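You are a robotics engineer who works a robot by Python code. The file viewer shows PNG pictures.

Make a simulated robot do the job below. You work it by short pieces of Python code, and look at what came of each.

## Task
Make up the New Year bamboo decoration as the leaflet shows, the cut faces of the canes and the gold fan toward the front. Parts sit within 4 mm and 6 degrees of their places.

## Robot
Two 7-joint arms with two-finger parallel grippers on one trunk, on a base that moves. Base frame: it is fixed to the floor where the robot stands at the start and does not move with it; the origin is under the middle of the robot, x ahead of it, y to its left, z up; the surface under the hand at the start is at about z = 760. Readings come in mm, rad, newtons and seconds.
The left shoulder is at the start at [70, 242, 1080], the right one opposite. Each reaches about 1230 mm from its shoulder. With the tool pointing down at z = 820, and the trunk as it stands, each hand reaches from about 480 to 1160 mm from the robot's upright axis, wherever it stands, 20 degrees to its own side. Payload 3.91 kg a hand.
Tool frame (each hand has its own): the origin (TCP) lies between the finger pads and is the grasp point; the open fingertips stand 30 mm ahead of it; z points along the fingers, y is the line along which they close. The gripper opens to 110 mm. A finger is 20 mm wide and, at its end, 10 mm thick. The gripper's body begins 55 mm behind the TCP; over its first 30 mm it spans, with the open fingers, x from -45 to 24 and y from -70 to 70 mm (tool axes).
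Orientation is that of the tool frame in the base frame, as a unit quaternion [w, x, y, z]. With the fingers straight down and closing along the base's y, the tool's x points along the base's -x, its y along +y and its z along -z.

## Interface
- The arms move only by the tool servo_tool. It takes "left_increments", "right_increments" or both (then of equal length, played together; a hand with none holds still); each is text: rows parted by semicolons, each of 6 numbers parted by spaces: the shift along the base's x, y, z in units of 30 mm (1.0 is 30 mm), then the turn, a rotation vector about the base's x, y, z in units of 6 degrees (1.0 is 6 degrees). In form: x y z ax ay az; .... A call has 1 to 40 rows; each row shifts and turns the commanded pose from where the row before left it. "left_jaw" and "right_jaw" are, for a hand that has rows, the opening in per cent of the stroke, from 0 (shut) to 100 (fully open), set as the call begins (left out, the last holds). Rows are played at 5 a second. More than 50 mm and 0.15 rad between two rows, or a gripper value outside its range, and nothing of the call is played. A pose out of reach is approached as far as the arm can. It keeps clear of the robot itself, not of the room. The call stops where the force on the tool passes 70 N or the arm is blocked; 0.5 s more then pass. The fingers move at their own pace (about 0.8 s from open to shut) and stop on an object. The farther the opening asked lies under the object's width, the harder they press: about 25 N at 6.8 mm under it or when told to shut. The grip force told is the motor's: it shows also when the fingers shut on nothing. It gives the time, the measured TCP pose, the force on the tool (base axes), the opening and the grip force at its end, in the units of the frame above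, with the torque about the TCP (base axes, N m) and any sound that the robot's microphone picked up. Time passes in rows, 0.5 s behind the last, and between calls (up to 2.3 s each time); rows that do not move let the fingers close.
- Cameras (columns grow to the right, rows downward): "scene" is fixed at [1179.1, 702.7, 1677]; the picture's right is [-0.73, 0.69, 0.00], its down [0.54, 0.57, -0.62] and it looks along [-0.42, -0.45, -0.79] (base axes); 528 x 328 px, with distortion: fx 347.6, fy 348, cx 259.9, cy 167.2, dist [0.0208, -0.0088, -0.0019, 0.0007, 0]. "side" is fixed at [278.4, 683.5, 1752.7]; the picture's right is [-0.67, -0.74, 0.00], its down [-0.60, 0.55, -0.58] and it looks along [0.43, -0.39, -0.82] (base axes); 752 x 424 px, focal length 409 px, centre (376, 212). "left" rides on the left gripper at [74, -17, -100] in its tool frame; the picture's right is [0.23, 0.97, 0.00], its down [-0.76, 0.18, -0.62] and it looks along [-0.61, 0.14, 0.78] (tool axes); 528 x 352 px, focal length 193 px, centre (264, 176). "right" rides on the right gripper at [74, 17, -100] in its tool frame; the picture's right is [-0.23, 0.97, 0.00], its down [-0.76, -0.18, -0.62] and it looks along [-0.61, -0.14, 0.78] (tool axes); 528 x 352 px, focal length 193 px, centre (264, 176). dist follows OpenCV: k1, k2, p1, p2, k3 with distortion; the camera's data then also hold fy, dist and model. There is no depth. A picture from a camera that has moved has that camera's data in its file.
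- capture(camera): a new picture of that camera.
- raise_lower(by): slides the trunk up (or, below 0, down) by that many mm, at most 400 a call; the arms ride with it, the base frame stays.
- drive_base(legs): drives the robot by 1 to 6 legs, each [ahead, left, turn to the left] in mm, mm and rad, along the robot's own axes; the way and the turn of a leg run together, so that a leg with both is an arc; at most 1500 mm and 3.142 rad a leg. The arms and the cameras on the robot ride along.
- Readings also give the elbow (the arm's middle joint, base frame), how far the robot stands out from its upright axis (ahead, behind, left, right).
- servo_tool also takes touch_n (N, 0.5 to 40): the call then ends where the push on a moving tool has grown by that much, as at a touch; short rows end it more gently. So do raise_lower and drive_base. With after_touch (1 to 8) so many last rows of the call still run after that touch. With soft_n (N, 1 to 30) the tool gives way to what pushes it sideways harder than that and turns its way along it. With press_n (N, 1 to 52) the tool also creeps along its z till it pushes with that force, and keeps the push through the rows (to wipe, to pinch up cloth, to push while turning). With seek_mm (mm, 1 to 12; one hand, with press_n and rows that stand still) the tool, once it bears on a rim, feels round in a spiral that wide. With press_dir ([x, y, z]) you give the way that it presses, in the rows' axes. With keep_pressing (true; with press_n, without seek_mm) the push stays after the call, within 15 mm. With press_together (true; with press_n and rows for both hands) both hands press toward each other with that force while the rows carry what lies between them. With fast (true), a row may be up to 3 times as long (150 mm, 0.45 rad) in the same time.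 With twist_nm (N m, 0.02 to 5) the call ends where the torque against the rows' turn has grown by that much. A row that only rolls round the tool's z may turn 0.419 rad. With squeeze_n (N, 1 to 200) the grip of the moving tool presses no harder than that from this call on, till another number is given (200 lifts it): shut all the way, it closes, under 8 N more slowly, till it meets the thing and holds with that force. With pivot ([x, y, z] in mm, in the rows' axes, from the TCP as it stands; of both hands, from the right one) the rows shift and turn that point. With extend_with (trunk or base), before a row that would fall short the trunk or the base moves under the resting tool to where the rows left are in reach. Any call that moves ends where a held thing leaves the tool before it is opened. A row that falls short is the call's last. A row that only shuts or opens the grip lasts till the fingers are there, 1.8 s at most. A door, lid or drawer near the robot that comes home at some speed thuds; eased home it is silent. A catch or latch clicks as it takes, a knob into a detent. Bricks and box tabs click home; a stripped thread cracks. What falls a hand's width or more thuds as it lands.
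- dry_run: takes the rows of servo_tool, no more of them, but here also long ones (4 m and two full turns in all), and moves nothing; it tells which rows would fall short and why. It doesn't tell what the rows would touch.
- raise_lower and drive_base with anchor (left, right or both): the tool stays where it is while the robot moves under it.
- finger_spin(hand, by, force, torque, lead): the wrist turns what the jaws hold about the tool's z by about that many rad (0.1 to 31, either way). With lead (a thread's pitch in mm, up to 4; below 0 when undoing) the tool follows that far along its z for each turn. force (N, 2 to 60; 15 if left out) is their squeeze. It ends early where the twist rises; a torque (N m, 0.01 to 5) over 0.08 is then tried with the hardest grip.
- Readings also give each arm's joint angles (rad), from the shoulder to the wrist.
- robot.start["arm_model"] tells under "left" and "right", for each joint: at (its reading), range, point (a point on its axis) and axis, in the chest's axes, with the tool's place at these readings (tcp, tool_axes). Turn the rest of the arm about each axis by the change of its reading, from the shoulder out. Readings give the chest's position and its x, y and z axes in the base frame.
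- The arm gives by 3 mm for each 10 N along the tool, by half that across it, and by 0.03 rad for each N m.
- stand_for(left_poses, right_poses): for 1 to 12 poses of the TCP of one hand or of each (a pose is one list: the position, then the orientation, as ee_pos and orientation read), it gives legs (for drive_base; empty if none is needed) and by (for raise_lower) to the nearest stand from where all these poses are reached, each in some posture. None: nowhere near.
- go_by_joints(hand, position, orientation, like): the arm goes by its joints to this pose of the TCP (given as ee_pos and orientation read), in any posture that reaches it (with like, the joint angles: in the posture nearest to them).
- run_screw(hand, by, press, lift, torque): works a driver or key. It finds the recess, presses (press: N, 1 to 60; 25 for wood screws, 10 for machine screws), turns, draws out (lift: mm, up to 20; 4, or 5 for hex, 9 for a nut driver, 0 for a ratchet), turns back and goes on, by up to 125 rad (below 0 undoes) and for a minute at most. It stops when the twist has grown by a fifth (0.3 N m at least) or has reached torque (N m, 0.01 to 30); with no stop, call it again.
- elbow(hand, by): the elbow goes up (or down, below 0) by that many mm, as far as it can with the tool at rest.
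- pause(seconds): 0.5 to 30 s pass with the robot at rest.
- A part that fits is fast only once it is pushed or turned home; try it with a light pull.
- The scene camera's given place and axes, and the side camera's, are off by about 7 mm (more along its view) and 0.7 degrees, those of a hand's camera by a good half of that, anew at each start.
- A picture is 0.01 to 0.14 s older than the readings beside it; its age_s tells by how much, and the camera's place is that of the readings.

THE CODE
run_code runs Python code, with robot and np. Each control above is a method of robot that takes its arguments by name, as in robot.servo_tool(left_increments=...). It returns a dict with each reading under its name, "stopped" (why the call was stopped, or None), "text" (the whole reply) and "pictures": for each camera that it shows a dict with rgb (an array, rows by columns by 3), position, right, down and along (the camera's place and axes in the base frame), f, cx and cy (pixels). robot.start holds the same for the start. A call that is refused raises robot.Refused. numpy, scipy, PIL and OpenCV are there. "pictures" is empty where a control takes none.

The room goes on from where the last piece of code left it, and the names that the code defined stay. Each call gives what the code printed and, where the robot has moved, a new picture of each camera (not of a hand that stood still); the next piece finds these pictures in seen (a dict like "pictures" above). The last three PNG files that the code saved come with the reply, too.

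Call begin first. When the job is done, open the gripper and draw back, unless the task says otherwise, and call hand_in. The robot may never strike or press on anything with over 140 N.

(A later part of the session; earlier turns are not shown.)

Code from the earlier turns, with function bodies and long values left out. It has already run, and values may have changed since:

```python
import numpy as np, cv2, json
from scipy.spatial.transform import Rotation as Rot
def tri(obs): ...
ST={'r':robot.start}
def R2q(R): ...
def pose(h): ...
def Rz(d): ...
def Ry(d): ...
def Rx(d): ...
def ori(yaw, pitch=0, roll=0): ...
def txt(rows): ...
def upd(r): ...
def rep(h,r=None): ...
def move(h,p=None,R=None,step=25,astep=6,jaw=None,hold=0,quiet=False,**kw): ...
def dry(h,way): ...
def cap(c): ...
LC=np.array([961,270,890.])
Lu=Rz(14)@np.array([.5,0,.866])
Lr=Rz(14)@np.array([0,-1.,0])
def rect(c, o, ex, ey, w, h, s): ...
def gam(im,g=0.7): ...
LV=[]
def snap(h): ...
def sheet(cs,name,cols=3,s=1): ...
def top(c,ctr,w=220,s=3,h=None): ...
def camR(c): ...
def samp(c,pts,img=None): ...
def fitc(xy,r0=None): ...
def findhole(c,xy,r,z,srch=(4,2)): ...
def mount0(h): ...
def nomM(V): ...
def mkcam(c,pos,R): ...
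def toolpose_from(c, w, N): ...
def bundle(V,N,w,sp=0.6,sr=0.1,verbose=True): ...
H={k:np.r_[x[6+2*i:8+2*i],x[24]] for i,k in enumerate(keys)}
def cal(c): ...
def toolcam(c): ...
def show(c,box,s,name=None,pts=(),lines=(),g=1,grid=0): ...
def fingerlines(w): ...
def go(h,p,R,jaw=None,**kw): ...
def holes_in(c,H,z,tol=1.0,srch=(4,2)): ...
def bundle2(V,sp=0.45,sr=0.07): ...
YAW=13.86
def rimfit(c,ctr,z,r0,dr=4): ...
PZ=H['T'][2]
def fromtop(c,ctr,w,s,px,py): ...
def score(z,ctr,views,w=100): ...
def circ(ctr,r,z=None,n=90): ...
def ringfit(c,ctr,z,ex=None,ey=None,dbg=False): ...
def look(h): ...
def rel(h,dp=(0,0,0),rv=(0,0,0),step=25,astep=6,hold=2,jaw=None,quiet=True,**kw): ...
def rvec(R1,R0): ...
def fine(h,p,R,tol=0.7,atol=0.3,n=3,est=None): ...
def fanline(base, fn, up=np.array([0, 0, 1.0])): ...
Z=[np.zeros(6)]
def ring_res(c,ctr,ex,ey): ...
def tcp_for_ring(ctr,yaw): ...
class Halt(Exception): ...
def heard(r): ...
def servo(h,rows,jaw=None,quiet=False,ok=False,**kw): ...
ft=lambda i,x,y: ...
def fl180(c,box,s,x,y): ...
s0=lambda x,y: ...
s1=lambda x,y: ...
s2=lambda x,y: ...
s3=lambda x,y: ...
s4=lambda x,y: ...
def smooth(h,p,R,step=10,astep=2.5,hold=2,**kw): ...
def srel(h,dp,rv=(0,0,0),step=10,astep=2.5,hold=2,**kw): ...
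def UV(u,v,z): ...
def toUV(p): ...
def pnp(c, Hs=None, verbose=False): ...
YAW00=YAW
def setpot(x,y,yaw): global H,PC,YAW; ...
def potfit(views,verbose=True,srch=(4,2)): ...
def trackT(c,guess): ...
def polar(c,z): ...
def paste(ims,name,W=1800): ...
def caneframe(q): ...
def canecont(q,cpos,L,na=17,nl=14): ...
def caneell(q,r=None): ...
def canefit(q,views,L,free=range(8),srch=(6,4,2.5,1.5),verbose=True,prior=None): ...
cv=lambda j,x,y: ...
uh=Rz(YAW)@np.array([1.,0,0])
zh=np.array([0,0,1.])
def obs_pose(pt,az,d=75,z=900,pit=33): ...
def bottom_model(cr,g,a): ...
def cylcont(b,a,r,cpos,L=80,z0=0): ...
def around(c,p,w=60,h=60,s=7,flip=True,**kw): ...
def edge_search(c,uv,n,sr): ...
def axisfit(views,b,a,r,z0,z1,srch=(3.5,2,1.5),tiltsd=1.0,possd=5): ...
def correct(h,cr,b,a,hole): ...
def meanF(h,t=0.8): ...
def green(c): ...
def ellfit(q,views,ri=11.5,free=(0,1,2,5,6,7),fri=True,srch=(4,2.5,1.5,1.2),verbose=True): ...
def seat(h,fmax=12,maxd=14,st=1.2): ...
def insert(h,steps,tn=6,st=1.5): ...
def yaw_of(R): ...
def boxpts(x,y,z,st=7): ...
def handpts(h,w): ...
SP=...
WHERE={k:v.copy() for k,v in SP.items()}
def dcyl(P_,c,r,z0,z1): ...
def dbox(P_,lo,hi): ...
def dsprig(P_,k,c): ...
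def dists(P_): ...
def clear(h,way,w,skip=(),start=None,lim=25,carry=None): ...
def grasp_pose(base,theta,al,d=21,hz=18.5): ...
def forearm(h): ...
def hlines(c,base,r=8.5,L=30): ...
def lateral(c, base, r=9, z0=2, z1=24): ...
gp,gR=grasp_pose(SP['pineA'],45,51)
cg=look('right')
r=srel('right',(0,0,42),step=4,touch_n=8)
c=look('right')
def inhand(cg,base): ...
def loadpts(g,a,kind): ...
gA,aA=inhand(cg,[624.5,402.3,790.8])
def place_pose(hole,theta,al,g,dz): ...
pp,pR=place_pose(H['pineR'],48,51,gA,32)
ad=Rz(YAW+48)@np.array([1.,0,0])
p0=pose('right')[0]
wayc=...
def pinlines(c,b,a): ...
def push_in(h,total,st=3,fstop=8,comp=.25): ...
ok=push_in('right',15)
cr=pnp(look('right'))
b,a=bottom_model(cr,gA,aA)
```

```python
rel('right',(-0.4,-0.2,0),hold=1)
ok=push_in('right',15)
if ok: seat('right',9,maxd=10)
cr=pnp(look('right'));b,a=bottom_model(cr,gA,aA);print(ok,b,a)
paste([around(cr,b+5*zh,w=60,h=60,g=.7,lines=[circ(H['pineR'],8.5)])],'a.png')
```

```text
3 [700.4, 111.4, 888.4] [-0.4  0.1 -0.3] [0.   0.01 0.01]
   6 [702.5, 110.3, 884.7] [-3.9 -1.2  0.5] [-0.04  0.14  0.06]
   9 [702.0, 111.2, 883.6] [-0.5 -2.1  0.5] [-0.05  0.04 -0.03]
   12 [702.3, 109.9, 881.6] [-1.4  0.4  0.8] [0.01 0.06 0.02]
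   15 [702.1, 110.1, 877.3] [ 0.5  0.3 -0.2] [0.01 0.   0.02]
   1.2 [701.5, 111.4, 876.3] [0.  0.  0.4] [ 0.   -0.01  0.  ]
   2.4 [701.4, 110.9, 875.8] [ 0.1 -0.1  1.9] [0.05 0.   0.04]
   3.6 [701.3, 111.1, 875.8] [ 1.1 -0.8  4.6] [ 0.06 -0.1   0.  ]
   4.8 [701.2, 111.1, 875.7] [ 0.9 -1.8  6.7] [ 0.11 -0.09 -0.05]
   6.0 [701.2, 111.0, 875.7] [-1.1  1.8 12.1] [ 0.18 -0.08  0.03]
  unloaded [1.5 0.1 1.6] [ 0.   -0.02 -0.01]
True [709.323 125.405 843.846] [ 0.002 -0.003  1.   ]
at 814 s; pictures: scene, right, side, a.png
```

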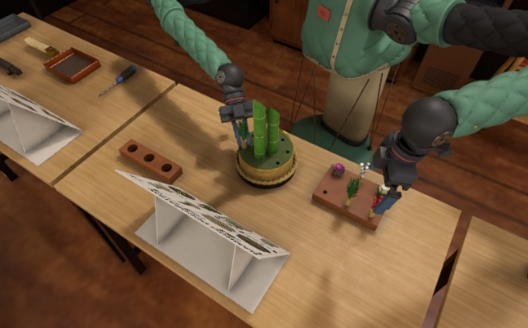

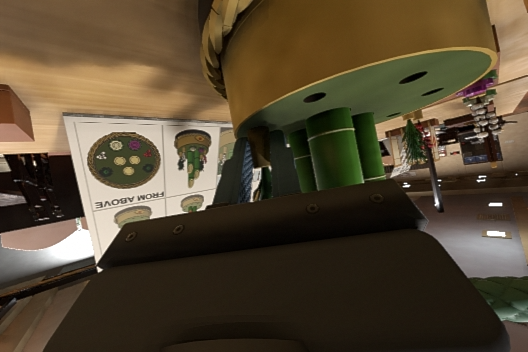

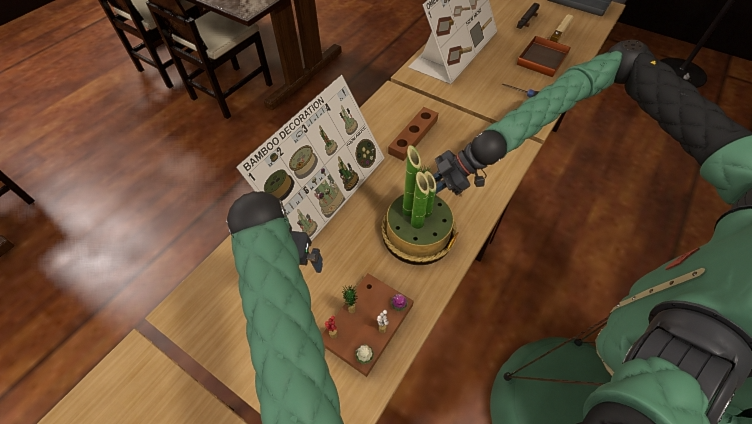

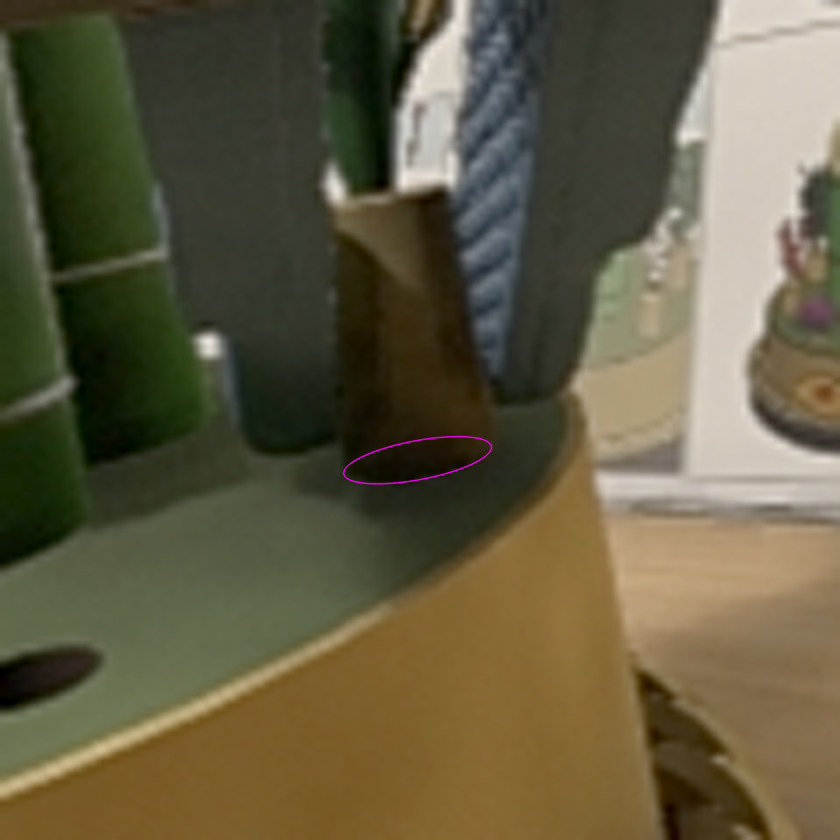

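```python
servo('right',Z*3,jaw=27)
r=rel('right',-50*pR[:,2],step=5,touch_n=4);assert not r['stopped']
WHERE['pineA']=H['pineR'].copy()
c=pnp(look('right'))
paste([around(c,H['pineR']+20*zh,w=70,h=70,s=6,g=.7,lines=hlines(c,H['pineR']))],'a.png')
move('right',UV(600,-190,1000),ori(45,40),hold=2,quiet=True,step=15)
SP['pineB']=np.array([606.5,475.2,790.3]);SP['berry']=np.array([588.4,548.1,790.3]);SP['plum']=np.array([519.3,453.3,790.3])
for k in ('pineB','berry','plum'):WHERE[k]=SP[k].copy()
gp,gR=grasp_pose(SP['pineB'],-180,51);pre=gp-50*gR[:,2]
wayin=[(np.array([720,520,1020.]),ori(-120,20)),(pre+[0,0,70],gR),(pre,gR)]
pp,pR=grasp_pose(H['pineL'],-140,51)
ad=Rz(YAW-140)@np.array([1.,0,0])
wayc=[(gp,gR),(gp+[0,0,42],gR),(gp+[0,0,85]+30*uh,gR),(pp+[0,0,45]-50*ad,pR),(pp+[0,0,35],pR),(pp,pR)]
print(clear('left',wayin+wayc[:1],37,start=pose('left')))
print(clear('left',wayc,17,skip=['pineB']))
dry('left',wayin+wayc)
```

```text
right t=814.6 pos [701.4 110.8 874. ] F [1.1, 0.4, -0.1] T [0.01, 0.0, 0.02] w 29.5 g 0.1 stop: None
{('finger', 'pineB'): 0.6, ('finger', 'rack'): 5.8, ('body', 'pineB'): 8.7, ('body', 'berry'): 13.3, ('finger', 'berry'): 25.0}
{('finger', 'pot'): 5.1, ('finger', 'rack'): 5.8, ('body', 'berry'): 13.3, ('finger', 'caneT'): 23.5, ('finger', 'caneM'): 24.1}
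every row is in reach
at 821 s; pictures: scene, right, side, a.png
```

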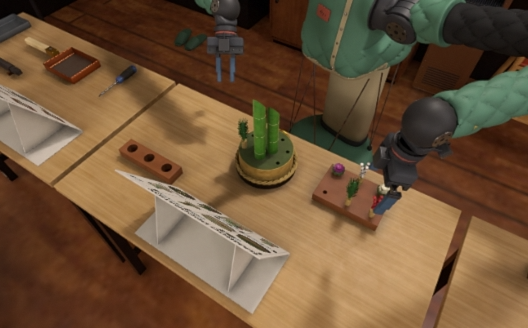

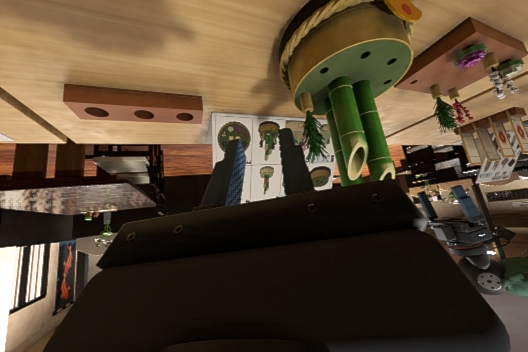

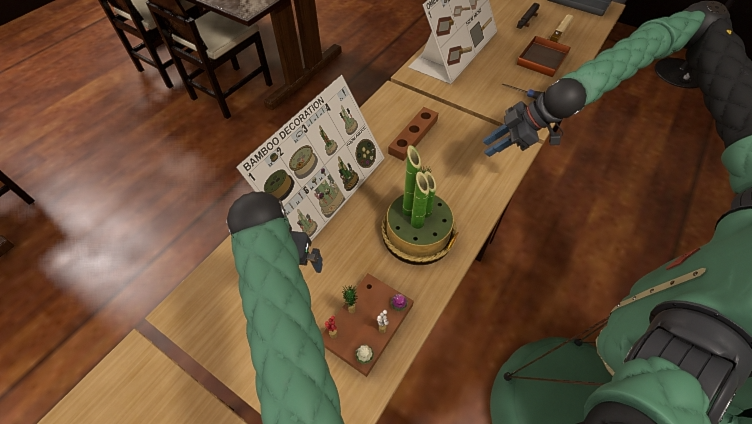

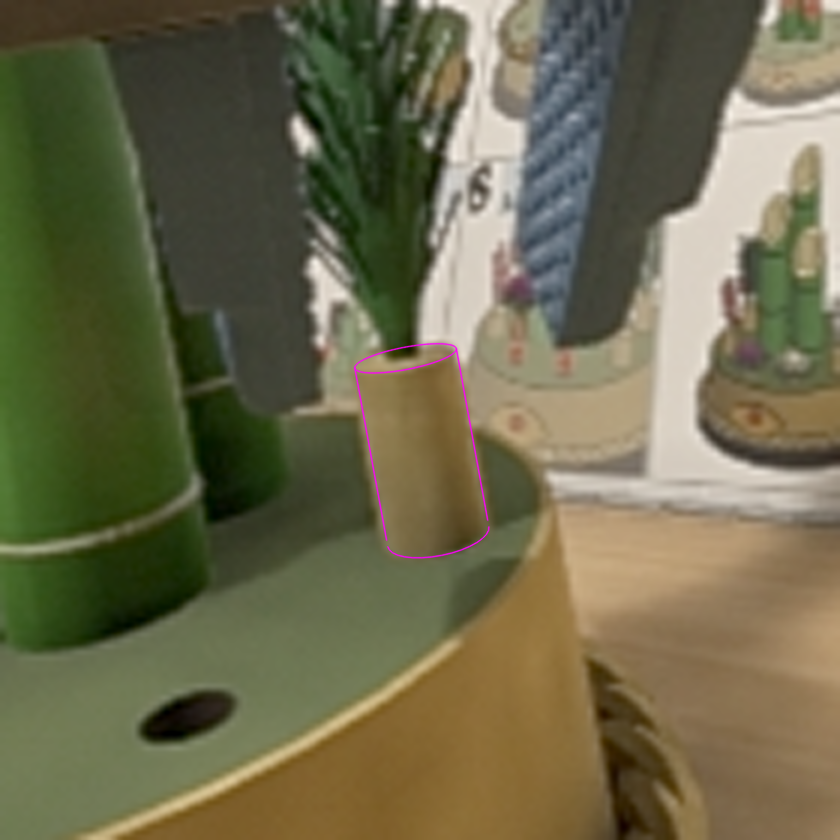

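```python
for p,R in wayin:
    move('left',p,R,jaw=34,hold=2,quiet=True,step=18,astep=4);rep('left');print(ST['r']['left_elbow'],ST['r']['left_joint angles'],forearm('left'))
c=fine('left',pre,gR,n=2)
dy,b2=lateral(c,SP['pineB'],8.5);print('dy',dy,b2)
paste([around(c,SP['pineB']+[0,0,25],w=70,h=60,g=.7,lines=hlines(c,b2))],'a.png')
```

```text
left t=824.8 pos [ 718.1  521.8 1019.6] F [0.1, 0.1, -0.5] T [0.0, 0.0, 0.0] w 37.0 g 0.0 stop: None
[262.5, 717.7, 1256.5] [-0.724, 2.028, 0.679, 1.653, 2.241, -1.51, -1.768] {}
left t=828.2 pos [661.  486.2 923.7] F [-0.2, 0.2, -0.6] T [-0.01, 0.04, -0.01] w 37.0 g 0.0 stop: None
[359.2, 664.8, 1255.6] [-0.932, 2.213, 0.562, 1.6, 2.466, -1.857, -2.557] {}
left t=829.6 pos [660.5 489.1 854.1] F [0.1, -0.3, -0.4] T [0.0, 0.02, -0.01] w 37.0 g 0.1 stop: None
[380.9, 661.2, 1227.8] [-1.03, 2.22, 0.564, 1.588, 2.421, -1.772, -2.587] {}
fine left at [659.2 489.1 852.8] err [ 0.89 -0.71  0.66] [ 0.25 -0.18  0.12] it 2
axisfit [ 0.31  1.02  0.   -0.01  8.92] [23] 0.15
dy -0.044809294511309467 [606.814 476.216 790.3  ]
at 833 s; pictures: scene, left, side, a.png
```

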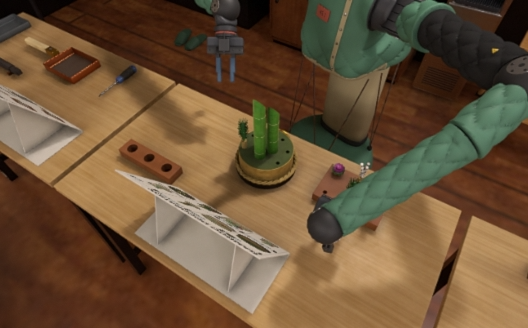

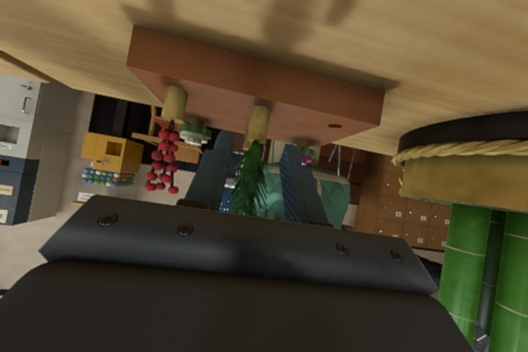

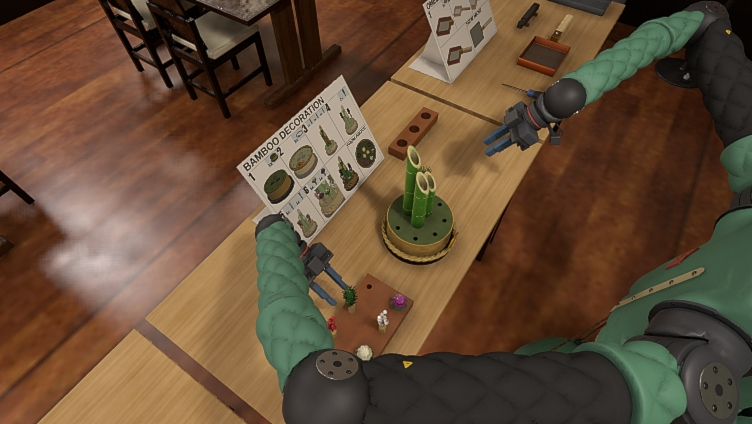

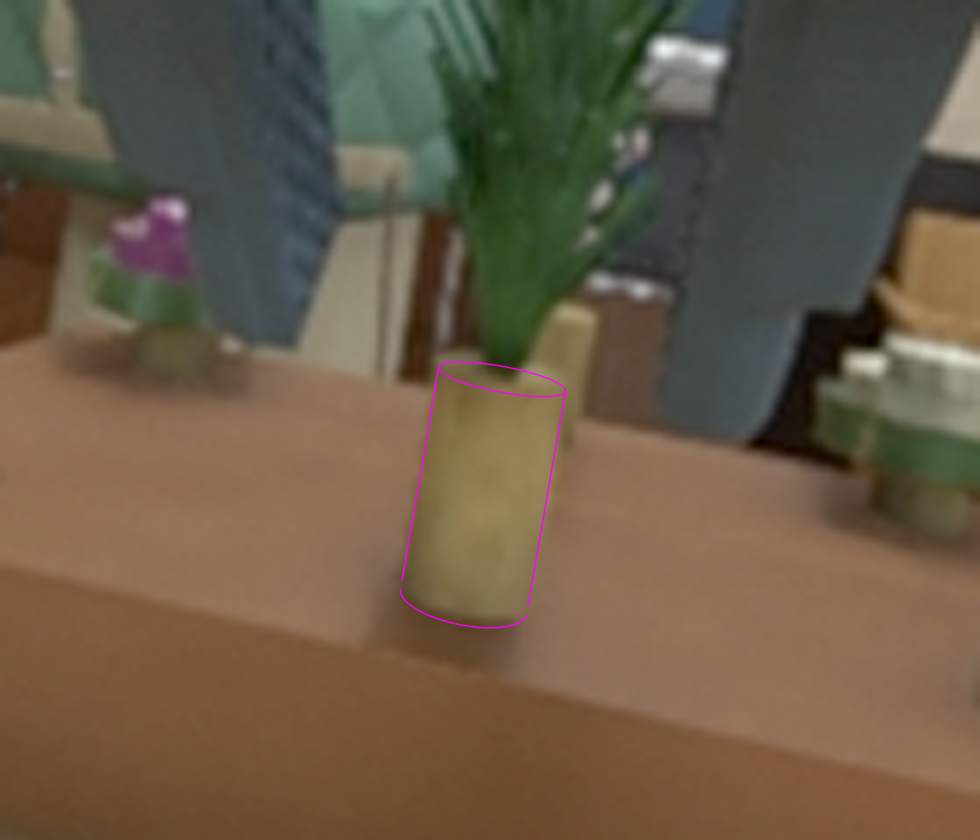

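```python
def advance(h,c,gp,gR,dy):
    mv=gp-c['p'];mv=mv-gR[:,1]*(mv@gR[:,1])+gR[:,1]*dy
    r=rel(h,mv*.6,rvec(gR,c['R']),step=4,touch_n=3)
    if r['stopped']: raise Halt('touch on approach')
    r=rel(h,mv*.4,step=3,touch_n=3)
    if r['stopped']: raise Halt('touch on approach')
def close_lift(h,pre_jaw,lift=42):
    servo(h,Z*2,jaw=pre_jaw);servo(h,Z*3,jaw=0);print(meanF(h))
    cg=look(h)
    r=srel(h,(0,0,lift),step=4,touch_n=8);rep(h)
    if r['stopped']: raise Halt('touch on lift')
    return cg,look(h)
SP['pineB']=np.array([606.7,475.8,790.9]);gp,gR=grasp_pose(SP['pineB'],-180,51)
advance('left',c,gp,gR,dy)
c=look('left');print(c['p']-gp,rvec(c['R'],gR));dy,b2=lateral(c,SP['pineB'],8.5);print(dy)
assert abs(dy)<2.5
if abs(dy)>.4: rel('left',gR[:,1]*dy)
cg,c=close_lift('left',21)
gB,aB=inhand(cg,SP['pineB']);print(gB,aB)
paste([around(cc,cc['p']+21*cc['R'][:,2]-[0,0,10],w=60,h=65,g=.7,lines=pinlines(cc,*bottom_model(cc,gB,aB))) for cc in (cg,c)],'a.png')
```

```text
[ 0.701  0.43  -0.582] [ 0.096 -0.203 -0.066]
axisfit [ 0.68  0.15  0.02 -0.1   8.85] [28] 0.1
0.2988898208197924
left t=838.1 pos [623.4 478.9 822.1] F [0.5, 0.1, -0.1] T [-0.01, 0.04, 0.0] w 22.9 g 0.1 stop: None
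left t=839.1 pos [624.3 479.  822.2] F [-0.9, -1.4, 0.2] T [-0.02, 0.01, 0.01] w 16.7 g 24.7 stop: None
(array([ 0.2, -0.3, -0.4]), array([-0.01,  0.05,  0.01]))
left t=843.8 pos [623.4 479.2 865.4] F [-0.4, 0.5, -0.1] T [0.03, -0.04, 0.01] w 16.7 g 25.0 stop: None
[13.475  0.    33.313] [-0.775  0.001 -0.631]
at 844 s; pictures: scene, left, side, a.png
```

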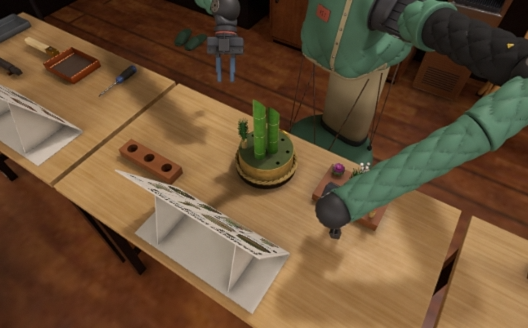

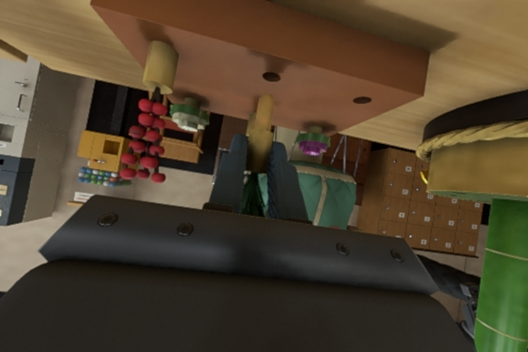

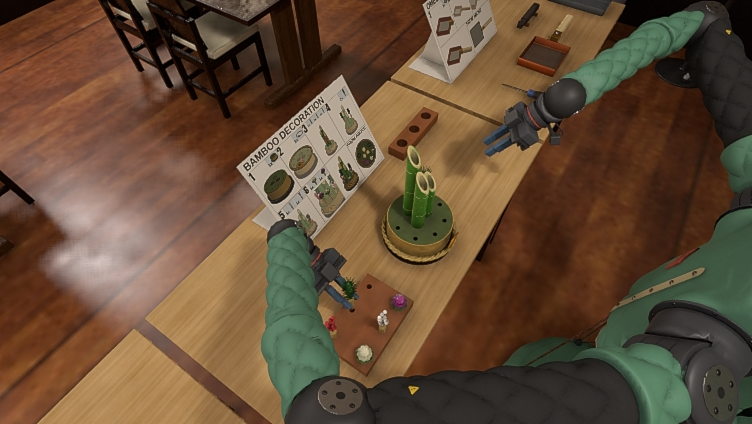

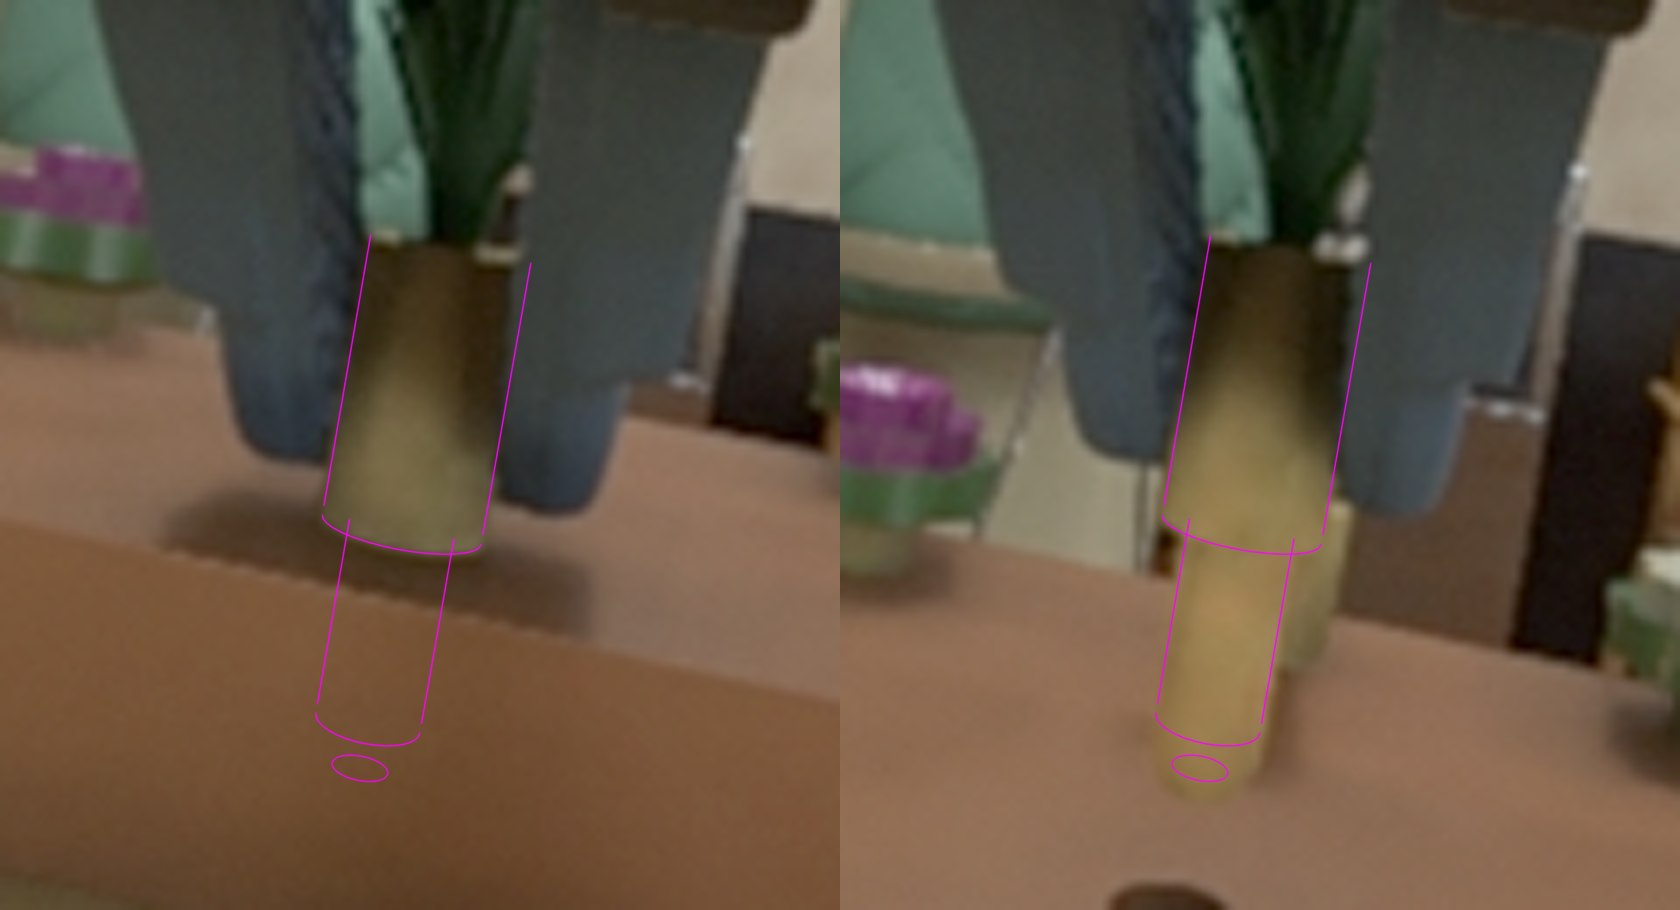

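```python
WHERE['pineB']=None
def pinlines(c,b,a,L=30): return [*cylcont(b-23*a,a,6,c['position'],23),*cylcont(b,a,8.5,c['position'],L),circ(b-28*a,3)]
pp,pR=place_pose(H['pineL'],-140,51,gB,34);ad=Rz(YAW-140)@np.array([1.,0,0])
p0=pose('left')[0]
wayc=[(p0+[0,0,55]+25*uh,gR),(pp+[0,0,14]-55*ad,pR),(pp+[0,0,6],pR),(pp,pR)]
cl=clear('left',wayc,17,start=pose('left'),carry=loadpts(gB,aB,'pine'));print(cl);assert min(cl.values())>3
def carry(h,way,step=11):
    for p,R in way:
        smooth(h,p,R,step=step,hold=1);print(ST['r'][h+'_ee_pos'],ST['r'][h+'_width'],ST['r'][h+'_joint angles'],forearm(h))
carry('left',wayc)
cr=fine('left',pp,pR,est=lambda c:pnp(c,verbose=True),n=2)
b,a=bottom_model(cr,gB,aB);print(b,a,H['pineL'])
paste([around(cr,b-15*zh,w=60,h=60,g=.7,lines=pinlines(cr,b,a)+[circ(H['pineL'],5.9)])],'a.png')
```

```text
{('load', 'pot'): 8.0, ('load', 'caneM'): 16.7, ('load', 'rack'): 18.2, ('finger', 'caneT'): 24.2, ('load', 'caneT'): 24.7}
[648.2, 486.1, 919.3] 16.7 [-0.918, 2.196, 0.55, 1.641, 2.452, -1.838, -2.539] {}
[722.5, 307.4, 924.3] 16.7 [-0.99, 2.286, 0.658, 1.669, 2.852, -1.342, -1.983] {}
[689.1, 264.0, 913.8] 16.7 [-0.986, 2.288, 0.67, 1.78, 2.841, -1.243, -1.936] {}
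[690.9, 263.1, 910.8] 16.7 [-0.979, 2.295, 0.654, 1.782, 2.848, -1.227, -1.941] {}
pnp ['berry', 'pineL'] [ 0.04  0.27 -1.08  0.01 -0.01  0.  ] 4.4
pnp ['berry', 'pineL'] [ 0.27  0.22 -0.64  0.01 -0.01 -0.01] 2.3
pnp ['berry', 'pineL'] [ 0.01  0.26 -0.13  0.01 -0.   -0.01] 0.8
fine left at [689.9 262.1 909.2] err [-0.14  1.22  0.08] [0.15 0.34 0.26] it 2
[679.751 247.96  877.735] [-0.004  0.004  1.   ] [679.492 249.214 843.84 ]
at 857 s; pictures: scene, left, side, a.png
```

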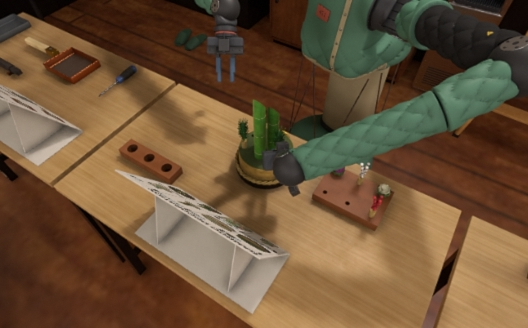

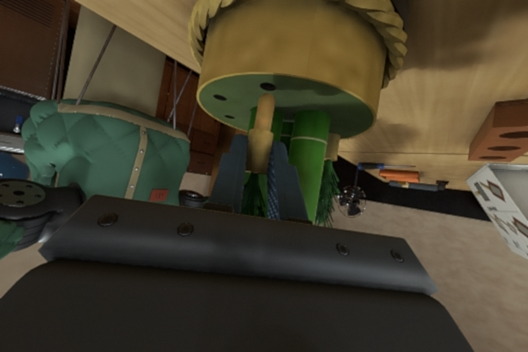

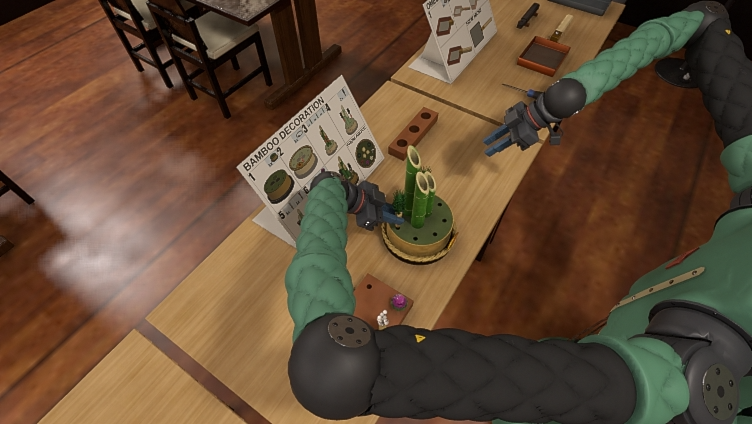

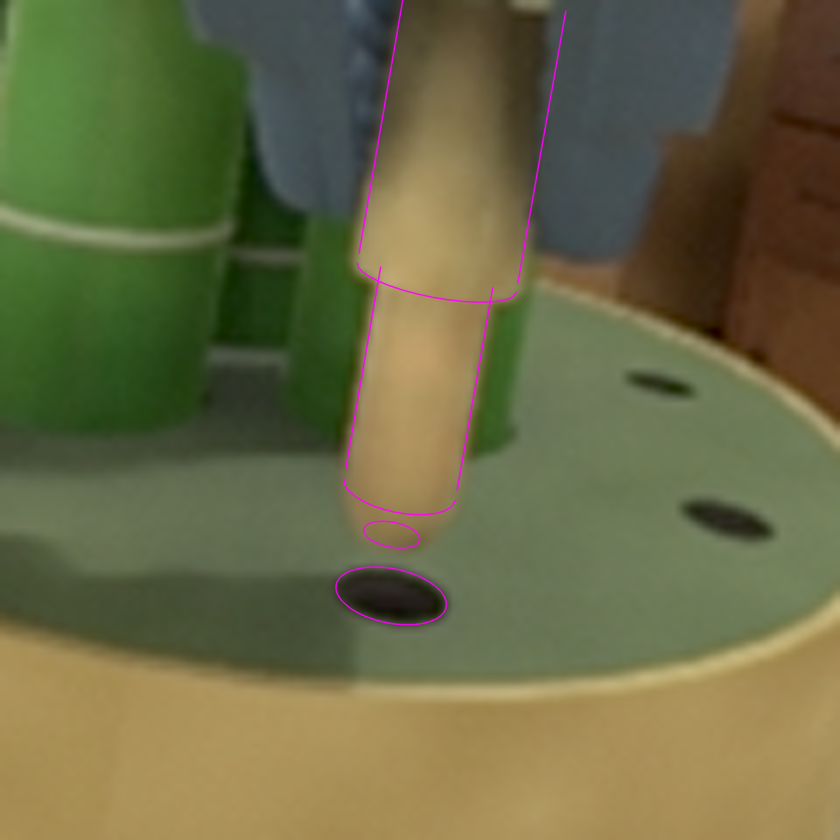

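```python
def put_in(h,cr,g,a_,hole,gap):
    b,a=bottom_model(cr,g,a_)
    correct(h,cr,b,a,hole)
    cr=pnp(look(h));b,a=bottom_model(cr,g,a_);tip=b-26*a;e=hole[:2]-tip[:2];print('tip error',e.round(2),'base z',b[2].round(1))
    if np.linalg.norm(e)>2.5: raise Halt('off')
    if np.linalg.norm(e)>.6: rel(h,np.r_[e*.8,0])
    ok=push_in(h,b[2]-PZ-2.5,st=3.5)
    if ok: seat(h,9,maxd=10)
    cr=pnp(look(h));b,a=bottom_model(cr,g,a_);print(ok,b,a)
    return cr,b
cr,b=put_in('left',cr,gB,aB,H['pineL'],34)
paste([around(cr,b+5*zh,w=60,h=60,g=.7,lines=[circ(H['pineL'],8.5)])],'a.png')
```

```text
correct [-0.14  1.11  0.02] [ 0.25  0.21 -0.  ]
tip error [ 0.3  -0.03] base z 877.6
   3.5 [689.6, 264.5, 906.5] [-0.6  0.8  0. ] [-0.04 -0.02 -0.01]
   7.0 [689.5, 264.1, 902.5] [-0.3 -0.2 -0.3] [-0.01  0.02  0.03]
   10.5 [689.5, 262.2, 899.9] [ 1.2 -2.4  1.3] [-0.2  -0.05  0.05]
   14.0 [690.9, 262.6, 896.4] [ 0.1 -3.6  0. ] [-0.19 -0.02  0.02]
   17.5 [690.7, 263.8, 891.8] [-0.5 -1.6 -0.7] [-0.06 -0.03  0.01]
   21.0 [689.7, 263.5, 888.0] [ 1.5 -2.8  0.4] [-0.11 -0.01  0.03]
   24.5 [691.2, 261.6, 884.4] [-1.5 -0.1 -0.7] [0.01 0.04 0.  ]
   28.0 [690.5, 262.1, 880.2] [-1.7  0.5 -0.3] [ 0.02  0.01 -0.05]
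   31.2 [691.4, 262.4, 877.1] [-0.5 -0.6  0.6] [-0.01  0.04 -0.01]
   1.2 [690.4, 263.3, 876.9] [0.4 0.2 0.4] [-0.04 -0.02 -0.01]
   2.4 [691.2, 261.9, 874.1] [-0.8  0.   2.3] [-0.04  0.04 -0.01]
   3.6 [691.1, 262.0, 874.1] [-0.1 -1.6  6. ] [-0.1   0.02  0.02]
   4.8 [691.3, 262.0, 874.0] [-3.1  0.9  8.9] [-0.09  0.13 -0.06]
   6.0 [691.4, 262.0, 874.0] [-4.2  0.7 12.3] [-0.07  0.18 -0.06]
  unloaded [-1.3  0.5  3.1] [-0.01  0.08 -0.06]
True [679.678 248.635 843.465] [0.005 0.002 1.   ]
at 885 s; pictures: scene, left, side, a.png
```

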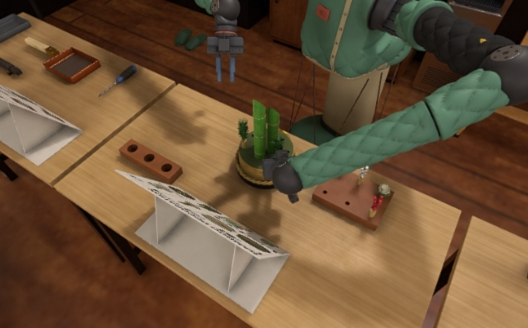

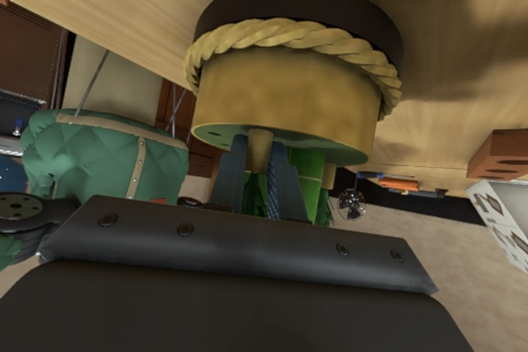

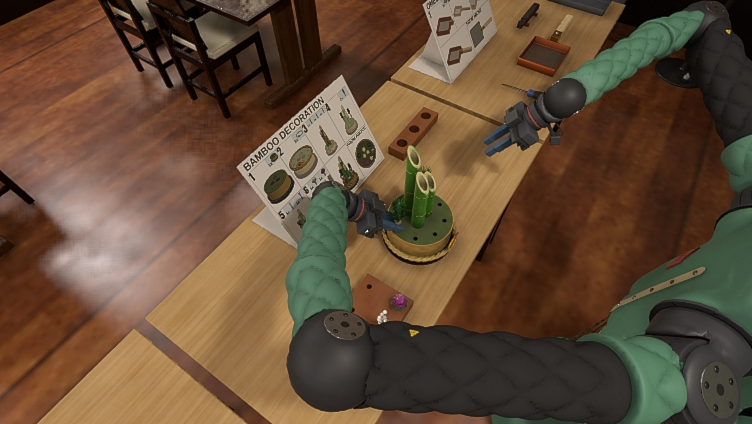

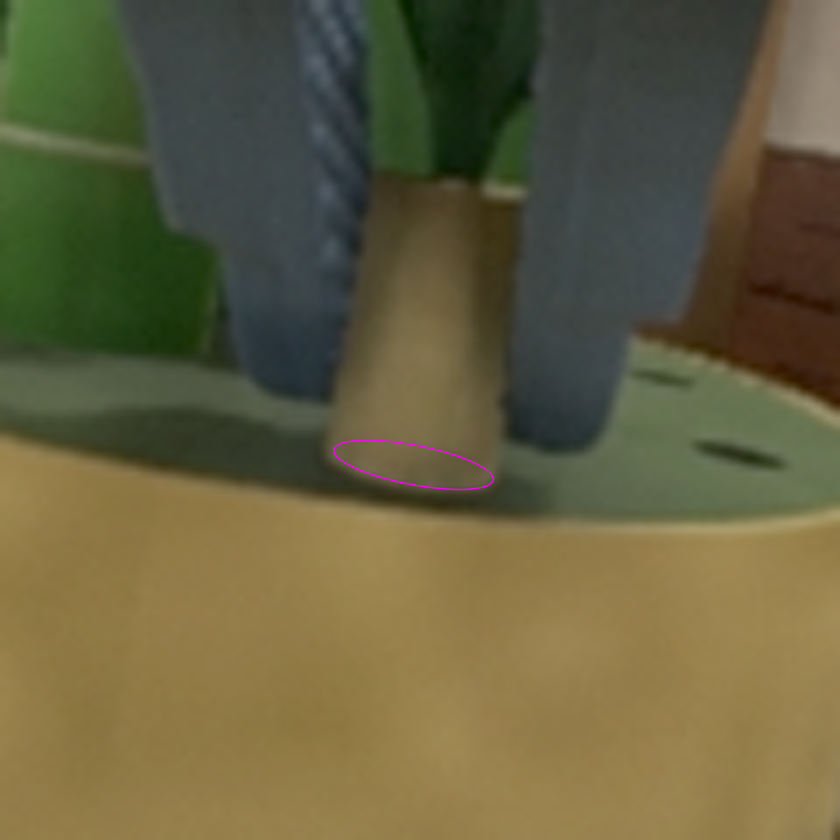

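```python
servo('left',Z*3,jaw=27)
r=rel('left',-50*pR[:,2],step=5,touch_n=4);assert not r['stopped']
WHERE['pineB']=H['pineL'].copy()
c=pnp(look('left'))
a1=around(c,H['pineL']+20*zh,w=70,h=70,s=5,g=.7,lines=hlines(c,H['pineL']))
import itertools
def match3(obs):
    best=None
    for perms in itertools.product(itertools.permutations(range(3)),repeat=len(obs)-1):
        o=[obs[0]]+[[v[i] for i in p] for v,p in zip(obs[1:],perms)]
        rs=[tri([v[j] for v in o]) for j in range(3)];e=sum(sum(r[1]) for r in rs)
        if best is None or e<best[0]: best=(e,rs)
    return best[1]
for k,obs in [('berry',[[s0(243,68),s0(282,80),s0(231,104)],[s4(787,502),s4(886,485),s4(881,565)],[s3(249,1283),s3(213,1352),s3(287,1355)]]),
              ('plum',[[s0(373,385),s0(429,414),s0(364,457)],[s1(348,979),s1(418,1002),s1(337,1037)],[s3(648,1128),s3(630,1168),s3(702,1180)]])]:
    for p,e in match3(obs):
        d=toUV(p-SP[k]);print(k,d.round(1),round(np.degrees(np.arctan2(d[1],d[0])),1),e)
lv=LV[2];ctr=LC+Lr*(130*.9)+Lu*(-40)+Lr*((812-650)/5)+Lu*((575-788)/5)
a2=gam(rect(lv,ctr,Lr,Lu,90,90,10),.7)
paste([a1,a2],'a.png')
```

```text
left t=885.8 pos [691.6 261.6 875.3] F [0.7, 0.2, 0.4] T [0.0, 0.01, -0.01] w 29.6 g 0.2 stop: None
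berry [ 6.3  6.6 85. ] 46.1 [3.6, 3.3, 2.5]
berry [  3.8 -10.5  87.2] -70.2 [4.0, 3.6, 2.2]
berry [-9.2  4.3 86.6] 154.7 [3.9, 3.5, 2.2]
plum [ 7.8  9.4 86. ] 50.5 [2.6, 1.9, 4.3]
plum [ 4.1 -7.7 85.9] -62.2 [2.3, 0.9, 2.9]
plum [-9.7  7.5 85.4] 142.4 [2.1, 1.4, 3.3]
at 889 s; pictures: scene, left, side, a.png
```

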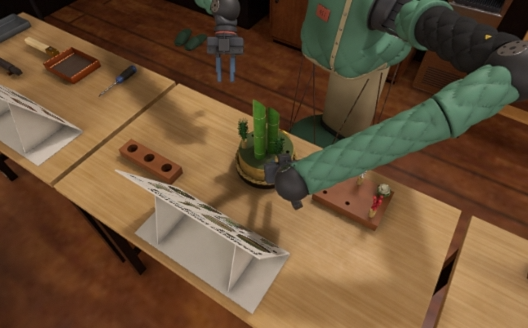

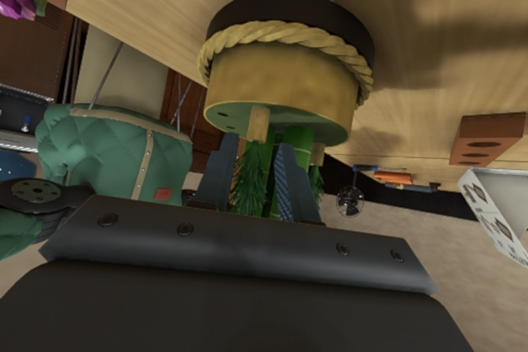

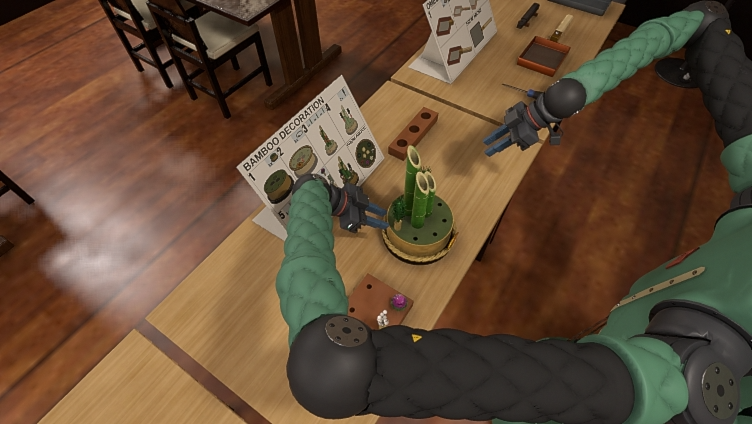

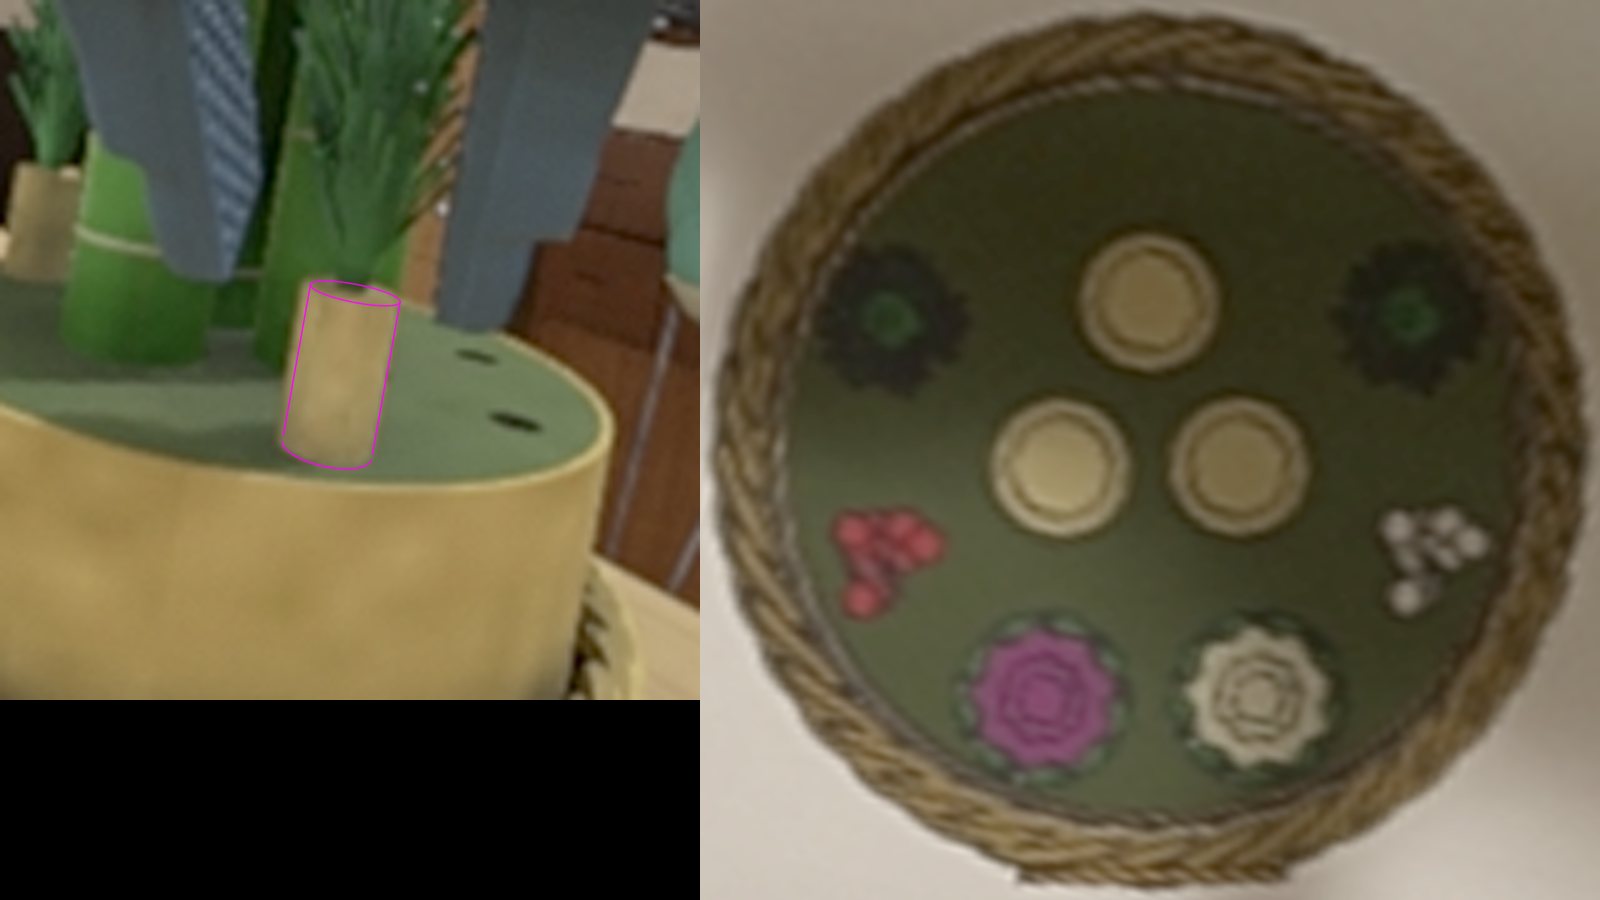

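```python
for al in (51,56):
  for th in (-105,-115,-125,-140,-155,-165,-180):
    print(al,th,clear('left',[grasp_pose(H['pineL'],th,al)],26,skip=[('finger','pineB'),('finger','pot')]))
g1,R1=grasp_pose(H['pineL'],-120,54)
way=[(g1-50*R1[:,2],R1),(g1,R1)]+[grasp_pose(H['pineL'],th,54) for th in (-130,-140,-150,-160)]
dry('left',way)
```

```text
51 -105 {('body', 'pineB'): 8.7, ('finger', 'caneM'): 19.2}
51 -115 {('body', 'pineB'): 8.7, ('finger', 'caneM'): 22.7}
51 -125 {('body', 'pineB'): 8.7, ('finger', 'caneT'): 22.7}
51 -140 {('body', 'pineB'): 8.7, ('finger', 'caneT'): 20.0, ('finger', 'caneM'): 24.3}
51 -155 {('body', 'pineB'): 8.7, ('finger', 'caneM'): 20.0, ('finger', 'caneT'): 20.2}
51 -165 {('body', 'pineB'): 8.7, ('finger', 'caneM'): 16.3, ('finger', 'caneT'): 22.0}
51 -180 {('body', 'pineB'): 8.7, ('body', 'caneT'): 9.7, ('finger', 'caneM'): 12.4, ('finger', 'caneT'): 18.9}
56 -105 {('body', 'pineB'): 15.8, ('finger', 'caneM'): 19.5}
56 -115 {('body', 'pineB'): 15.8, ('finger', 'caneM'): 22.9}
56 -125 {('body', 'pineB'): 15.8, ('finger', 'caneT'): 22.9}
56 -140 {('body', 'pineB'): 15.8, ('finger', 'caneT'): 20.1, ('finger', 'caneM'): 24.5}
56 -155 {('body', 'pineB'): 15.8, ('finger', 'caneM'): 20.2, ('finger', 'caneT'): 20.3}
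56 -165 {('body', 'pineB'): 15.8, ('finger', 'caneM'): 16.5, ('finger', 'caneT'): 22.0}
56 -180 {('finger', 'caneM'): 12.6, ('body', 'pineB'): 15.8, ('body', 'caneT'): 16.8, ('finger', 'caneT'): 19.2}
every row is in reach
at 889 s; pictures: scene, side
```

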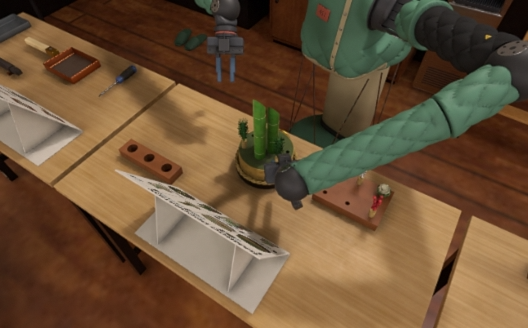

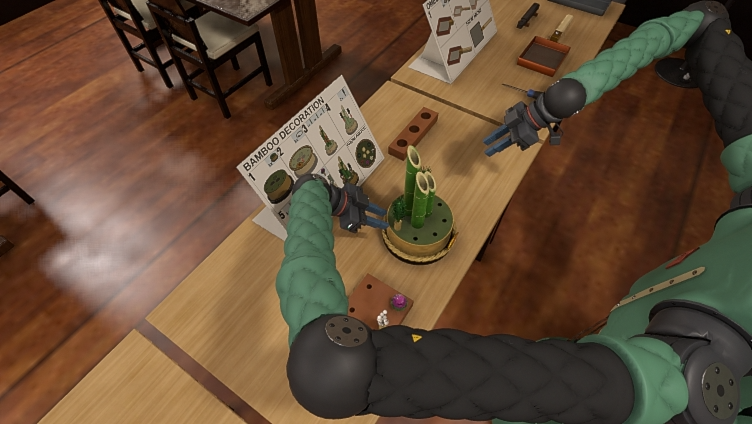

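```python
gp,gR=grasp_pose(H['pineL'],-135,53);pre=gp-50*gR[:,2]
move('left',pre,gR,hold=2,quiet=True,step=10,astep=3,jaw=28)
c=fine('left',pre,gR,est=pnp,n=2)
dy,b2=lateral(c,H['pineL'],8.5);print(dy)
advance('left',c,gp,gR,dy)
c=pnp(look('left'));dy,b2=lateral(c,H['pineL'],8.5);print(c['p']-gp,dy)
assert abs(dy)<2.5
if abs(dy)>.4: rel('left',gR[:,1]*dy)
servo('left',Z*2,jaw=21);servo('left',Z*3,jaw=0);print(meanF('left'))
cg=pnp(look('left'));gB,aB=inhand(cg,H['pineL']);print(gB)
rel('left',(0,0,2.5),step=1);print(meanF('left'))
offv=cg['R']@gB
for i in range(5):
    new=Rz(-8)@offv
    rel('left',offv-new,(0,0,-8),astep=1.6,hold=1);offv=new
    F,Tq=meanF('left');print(ST['r']['left_ee_pos'],F,Tq,ST['r']['left_joint angles'],forearm('left'))
    if np.linalg.norm(F[:2])>8: raise Halt('load')
    if np.linalg.norm(F[:2])>1.8: rel('left',np.r_[np.clip(F[:2]*.25,-1,1),0],hold=1)
seat('left',8,maxd=10)
cr=pnp(look('left'));print(bottom_model(cr,gB,aB),yaw_of(cg['R']),yaw_of(cr['R']))
servo('left',Z*3,jaw=26)
r=rel('left',-50*cr['R'][:,2],step=5,touch_n=4);assert not r['stopped']
c=pnp(look('left'))
paste([around(c,H['pineL']+20*zh,w=70,h=70,s=6,g=.7,lines=hlines(c,H['pineL']))],'a.png')
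```

```text
fine left at [708.1 297.4 903.7] err [0.69 0.34 1.39] [ 0.04 -0.47  0.25] it 2
axisfit [ 0.31  0.53  0.09 -0.04  8.93] [28] 0.11
0.9371738786755572
axisfit [0.69 0.44 0.01 0.01 8.86] [27] 0.1
[1.831 0.401 1.043] -0.9568159008991964
left t=899.9 pos [688.3 264.3 874.4] F [-0.9, -0.2, 0.0] T [0.02, 0.01, 0.0] w 22.7 g 0.1 stop: None
left t=900.9 pos [688.6 264.4 874.7] F [0.7, -0.4, 0.0] T [-0.01, 0.0, 0.0] w 16.5 g 24.3 stop: None
(array([-0.6, -0.1,  0.8]), array([-0.02, -0.01,  0.03]))
[14.874  0.    32.445]
(array([ 0.5, -0.8, -0.2]), array([-0.01,  0.  , -0.01]))
[690.3, 264.2, 877.0] [ 0.5 -0.9  0. ] [ 0.01 -0.03  0.  ] [-1.082, 2.286, 0.717, 1.751, 2.82, -1.26, -1.986] {}
[692.4, 259.8, 877.3] [-0.4  0.4  0.5] [ 0.01  0.01 -0.01] [-1.107, 2.328, 0.738, 1.71, 2.791, -1.363, -2.058] {}
[693.4, 257.9, 877.1] [-0.5  1.7 -1.6] [ 0.04 -0.02 -0.01] [-1.114, 2.377, 0.738, 1.682, 2.758, -1.45, -2.135] {}
[693.8, 255.8, 878.8] [-0.5  4.1  0.7] [ 0.14  0.   -0.04] [-1.129, 2.416, 0.756, 1.656, 2.714, -1.538, -2.21] {}
[695.1, 253.6, 878.5] [0.4 0.  0. ] [ 0.03 -0.02  0.02] [-1.145, 2.447, 0.77, 1.635, 2.67, -1.614, -2.288] {}
   1.2 [697.3, 254.8, 876.7] [-1.3  0.3  0.7] [ 0.02  0.09 -0.03]
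   2.4 [695.8, 254.3, 875.6] [-1.5 -0.3  0. ] [-0.03  0.05 -0.01]
   3.6 [696.7, 254.2, 874.6] [-0.7 -0.6  3.7] [-0.03  0.07  0.  ]
   4.8 [696.9, 254.4, 874.6] [-2.  -1.4  5. ] [-0.02  0.05 -0.02]
   6.0 [697.1, 254.3, 874.5] [-4.6  0.8  8.8] [ 0.04  0.25 -0.06]
  unloaded [-1.3 -1.8  1.9] [-0.06  0.07  0.04]
(array([680.038, 249.053, 843.339]), array([-0.001, -0.002,  1.   ])) -121.15695533286056 -161.34926542529936
left t=924.0 pos [697.  254.5 874.4] F [-0.1, -0.2, 0.0] T [0.0, -0.03, 0.03] w 28.8 g 0.1 stop: None
at 927 s; pictures: scene, left, side, a.png
```

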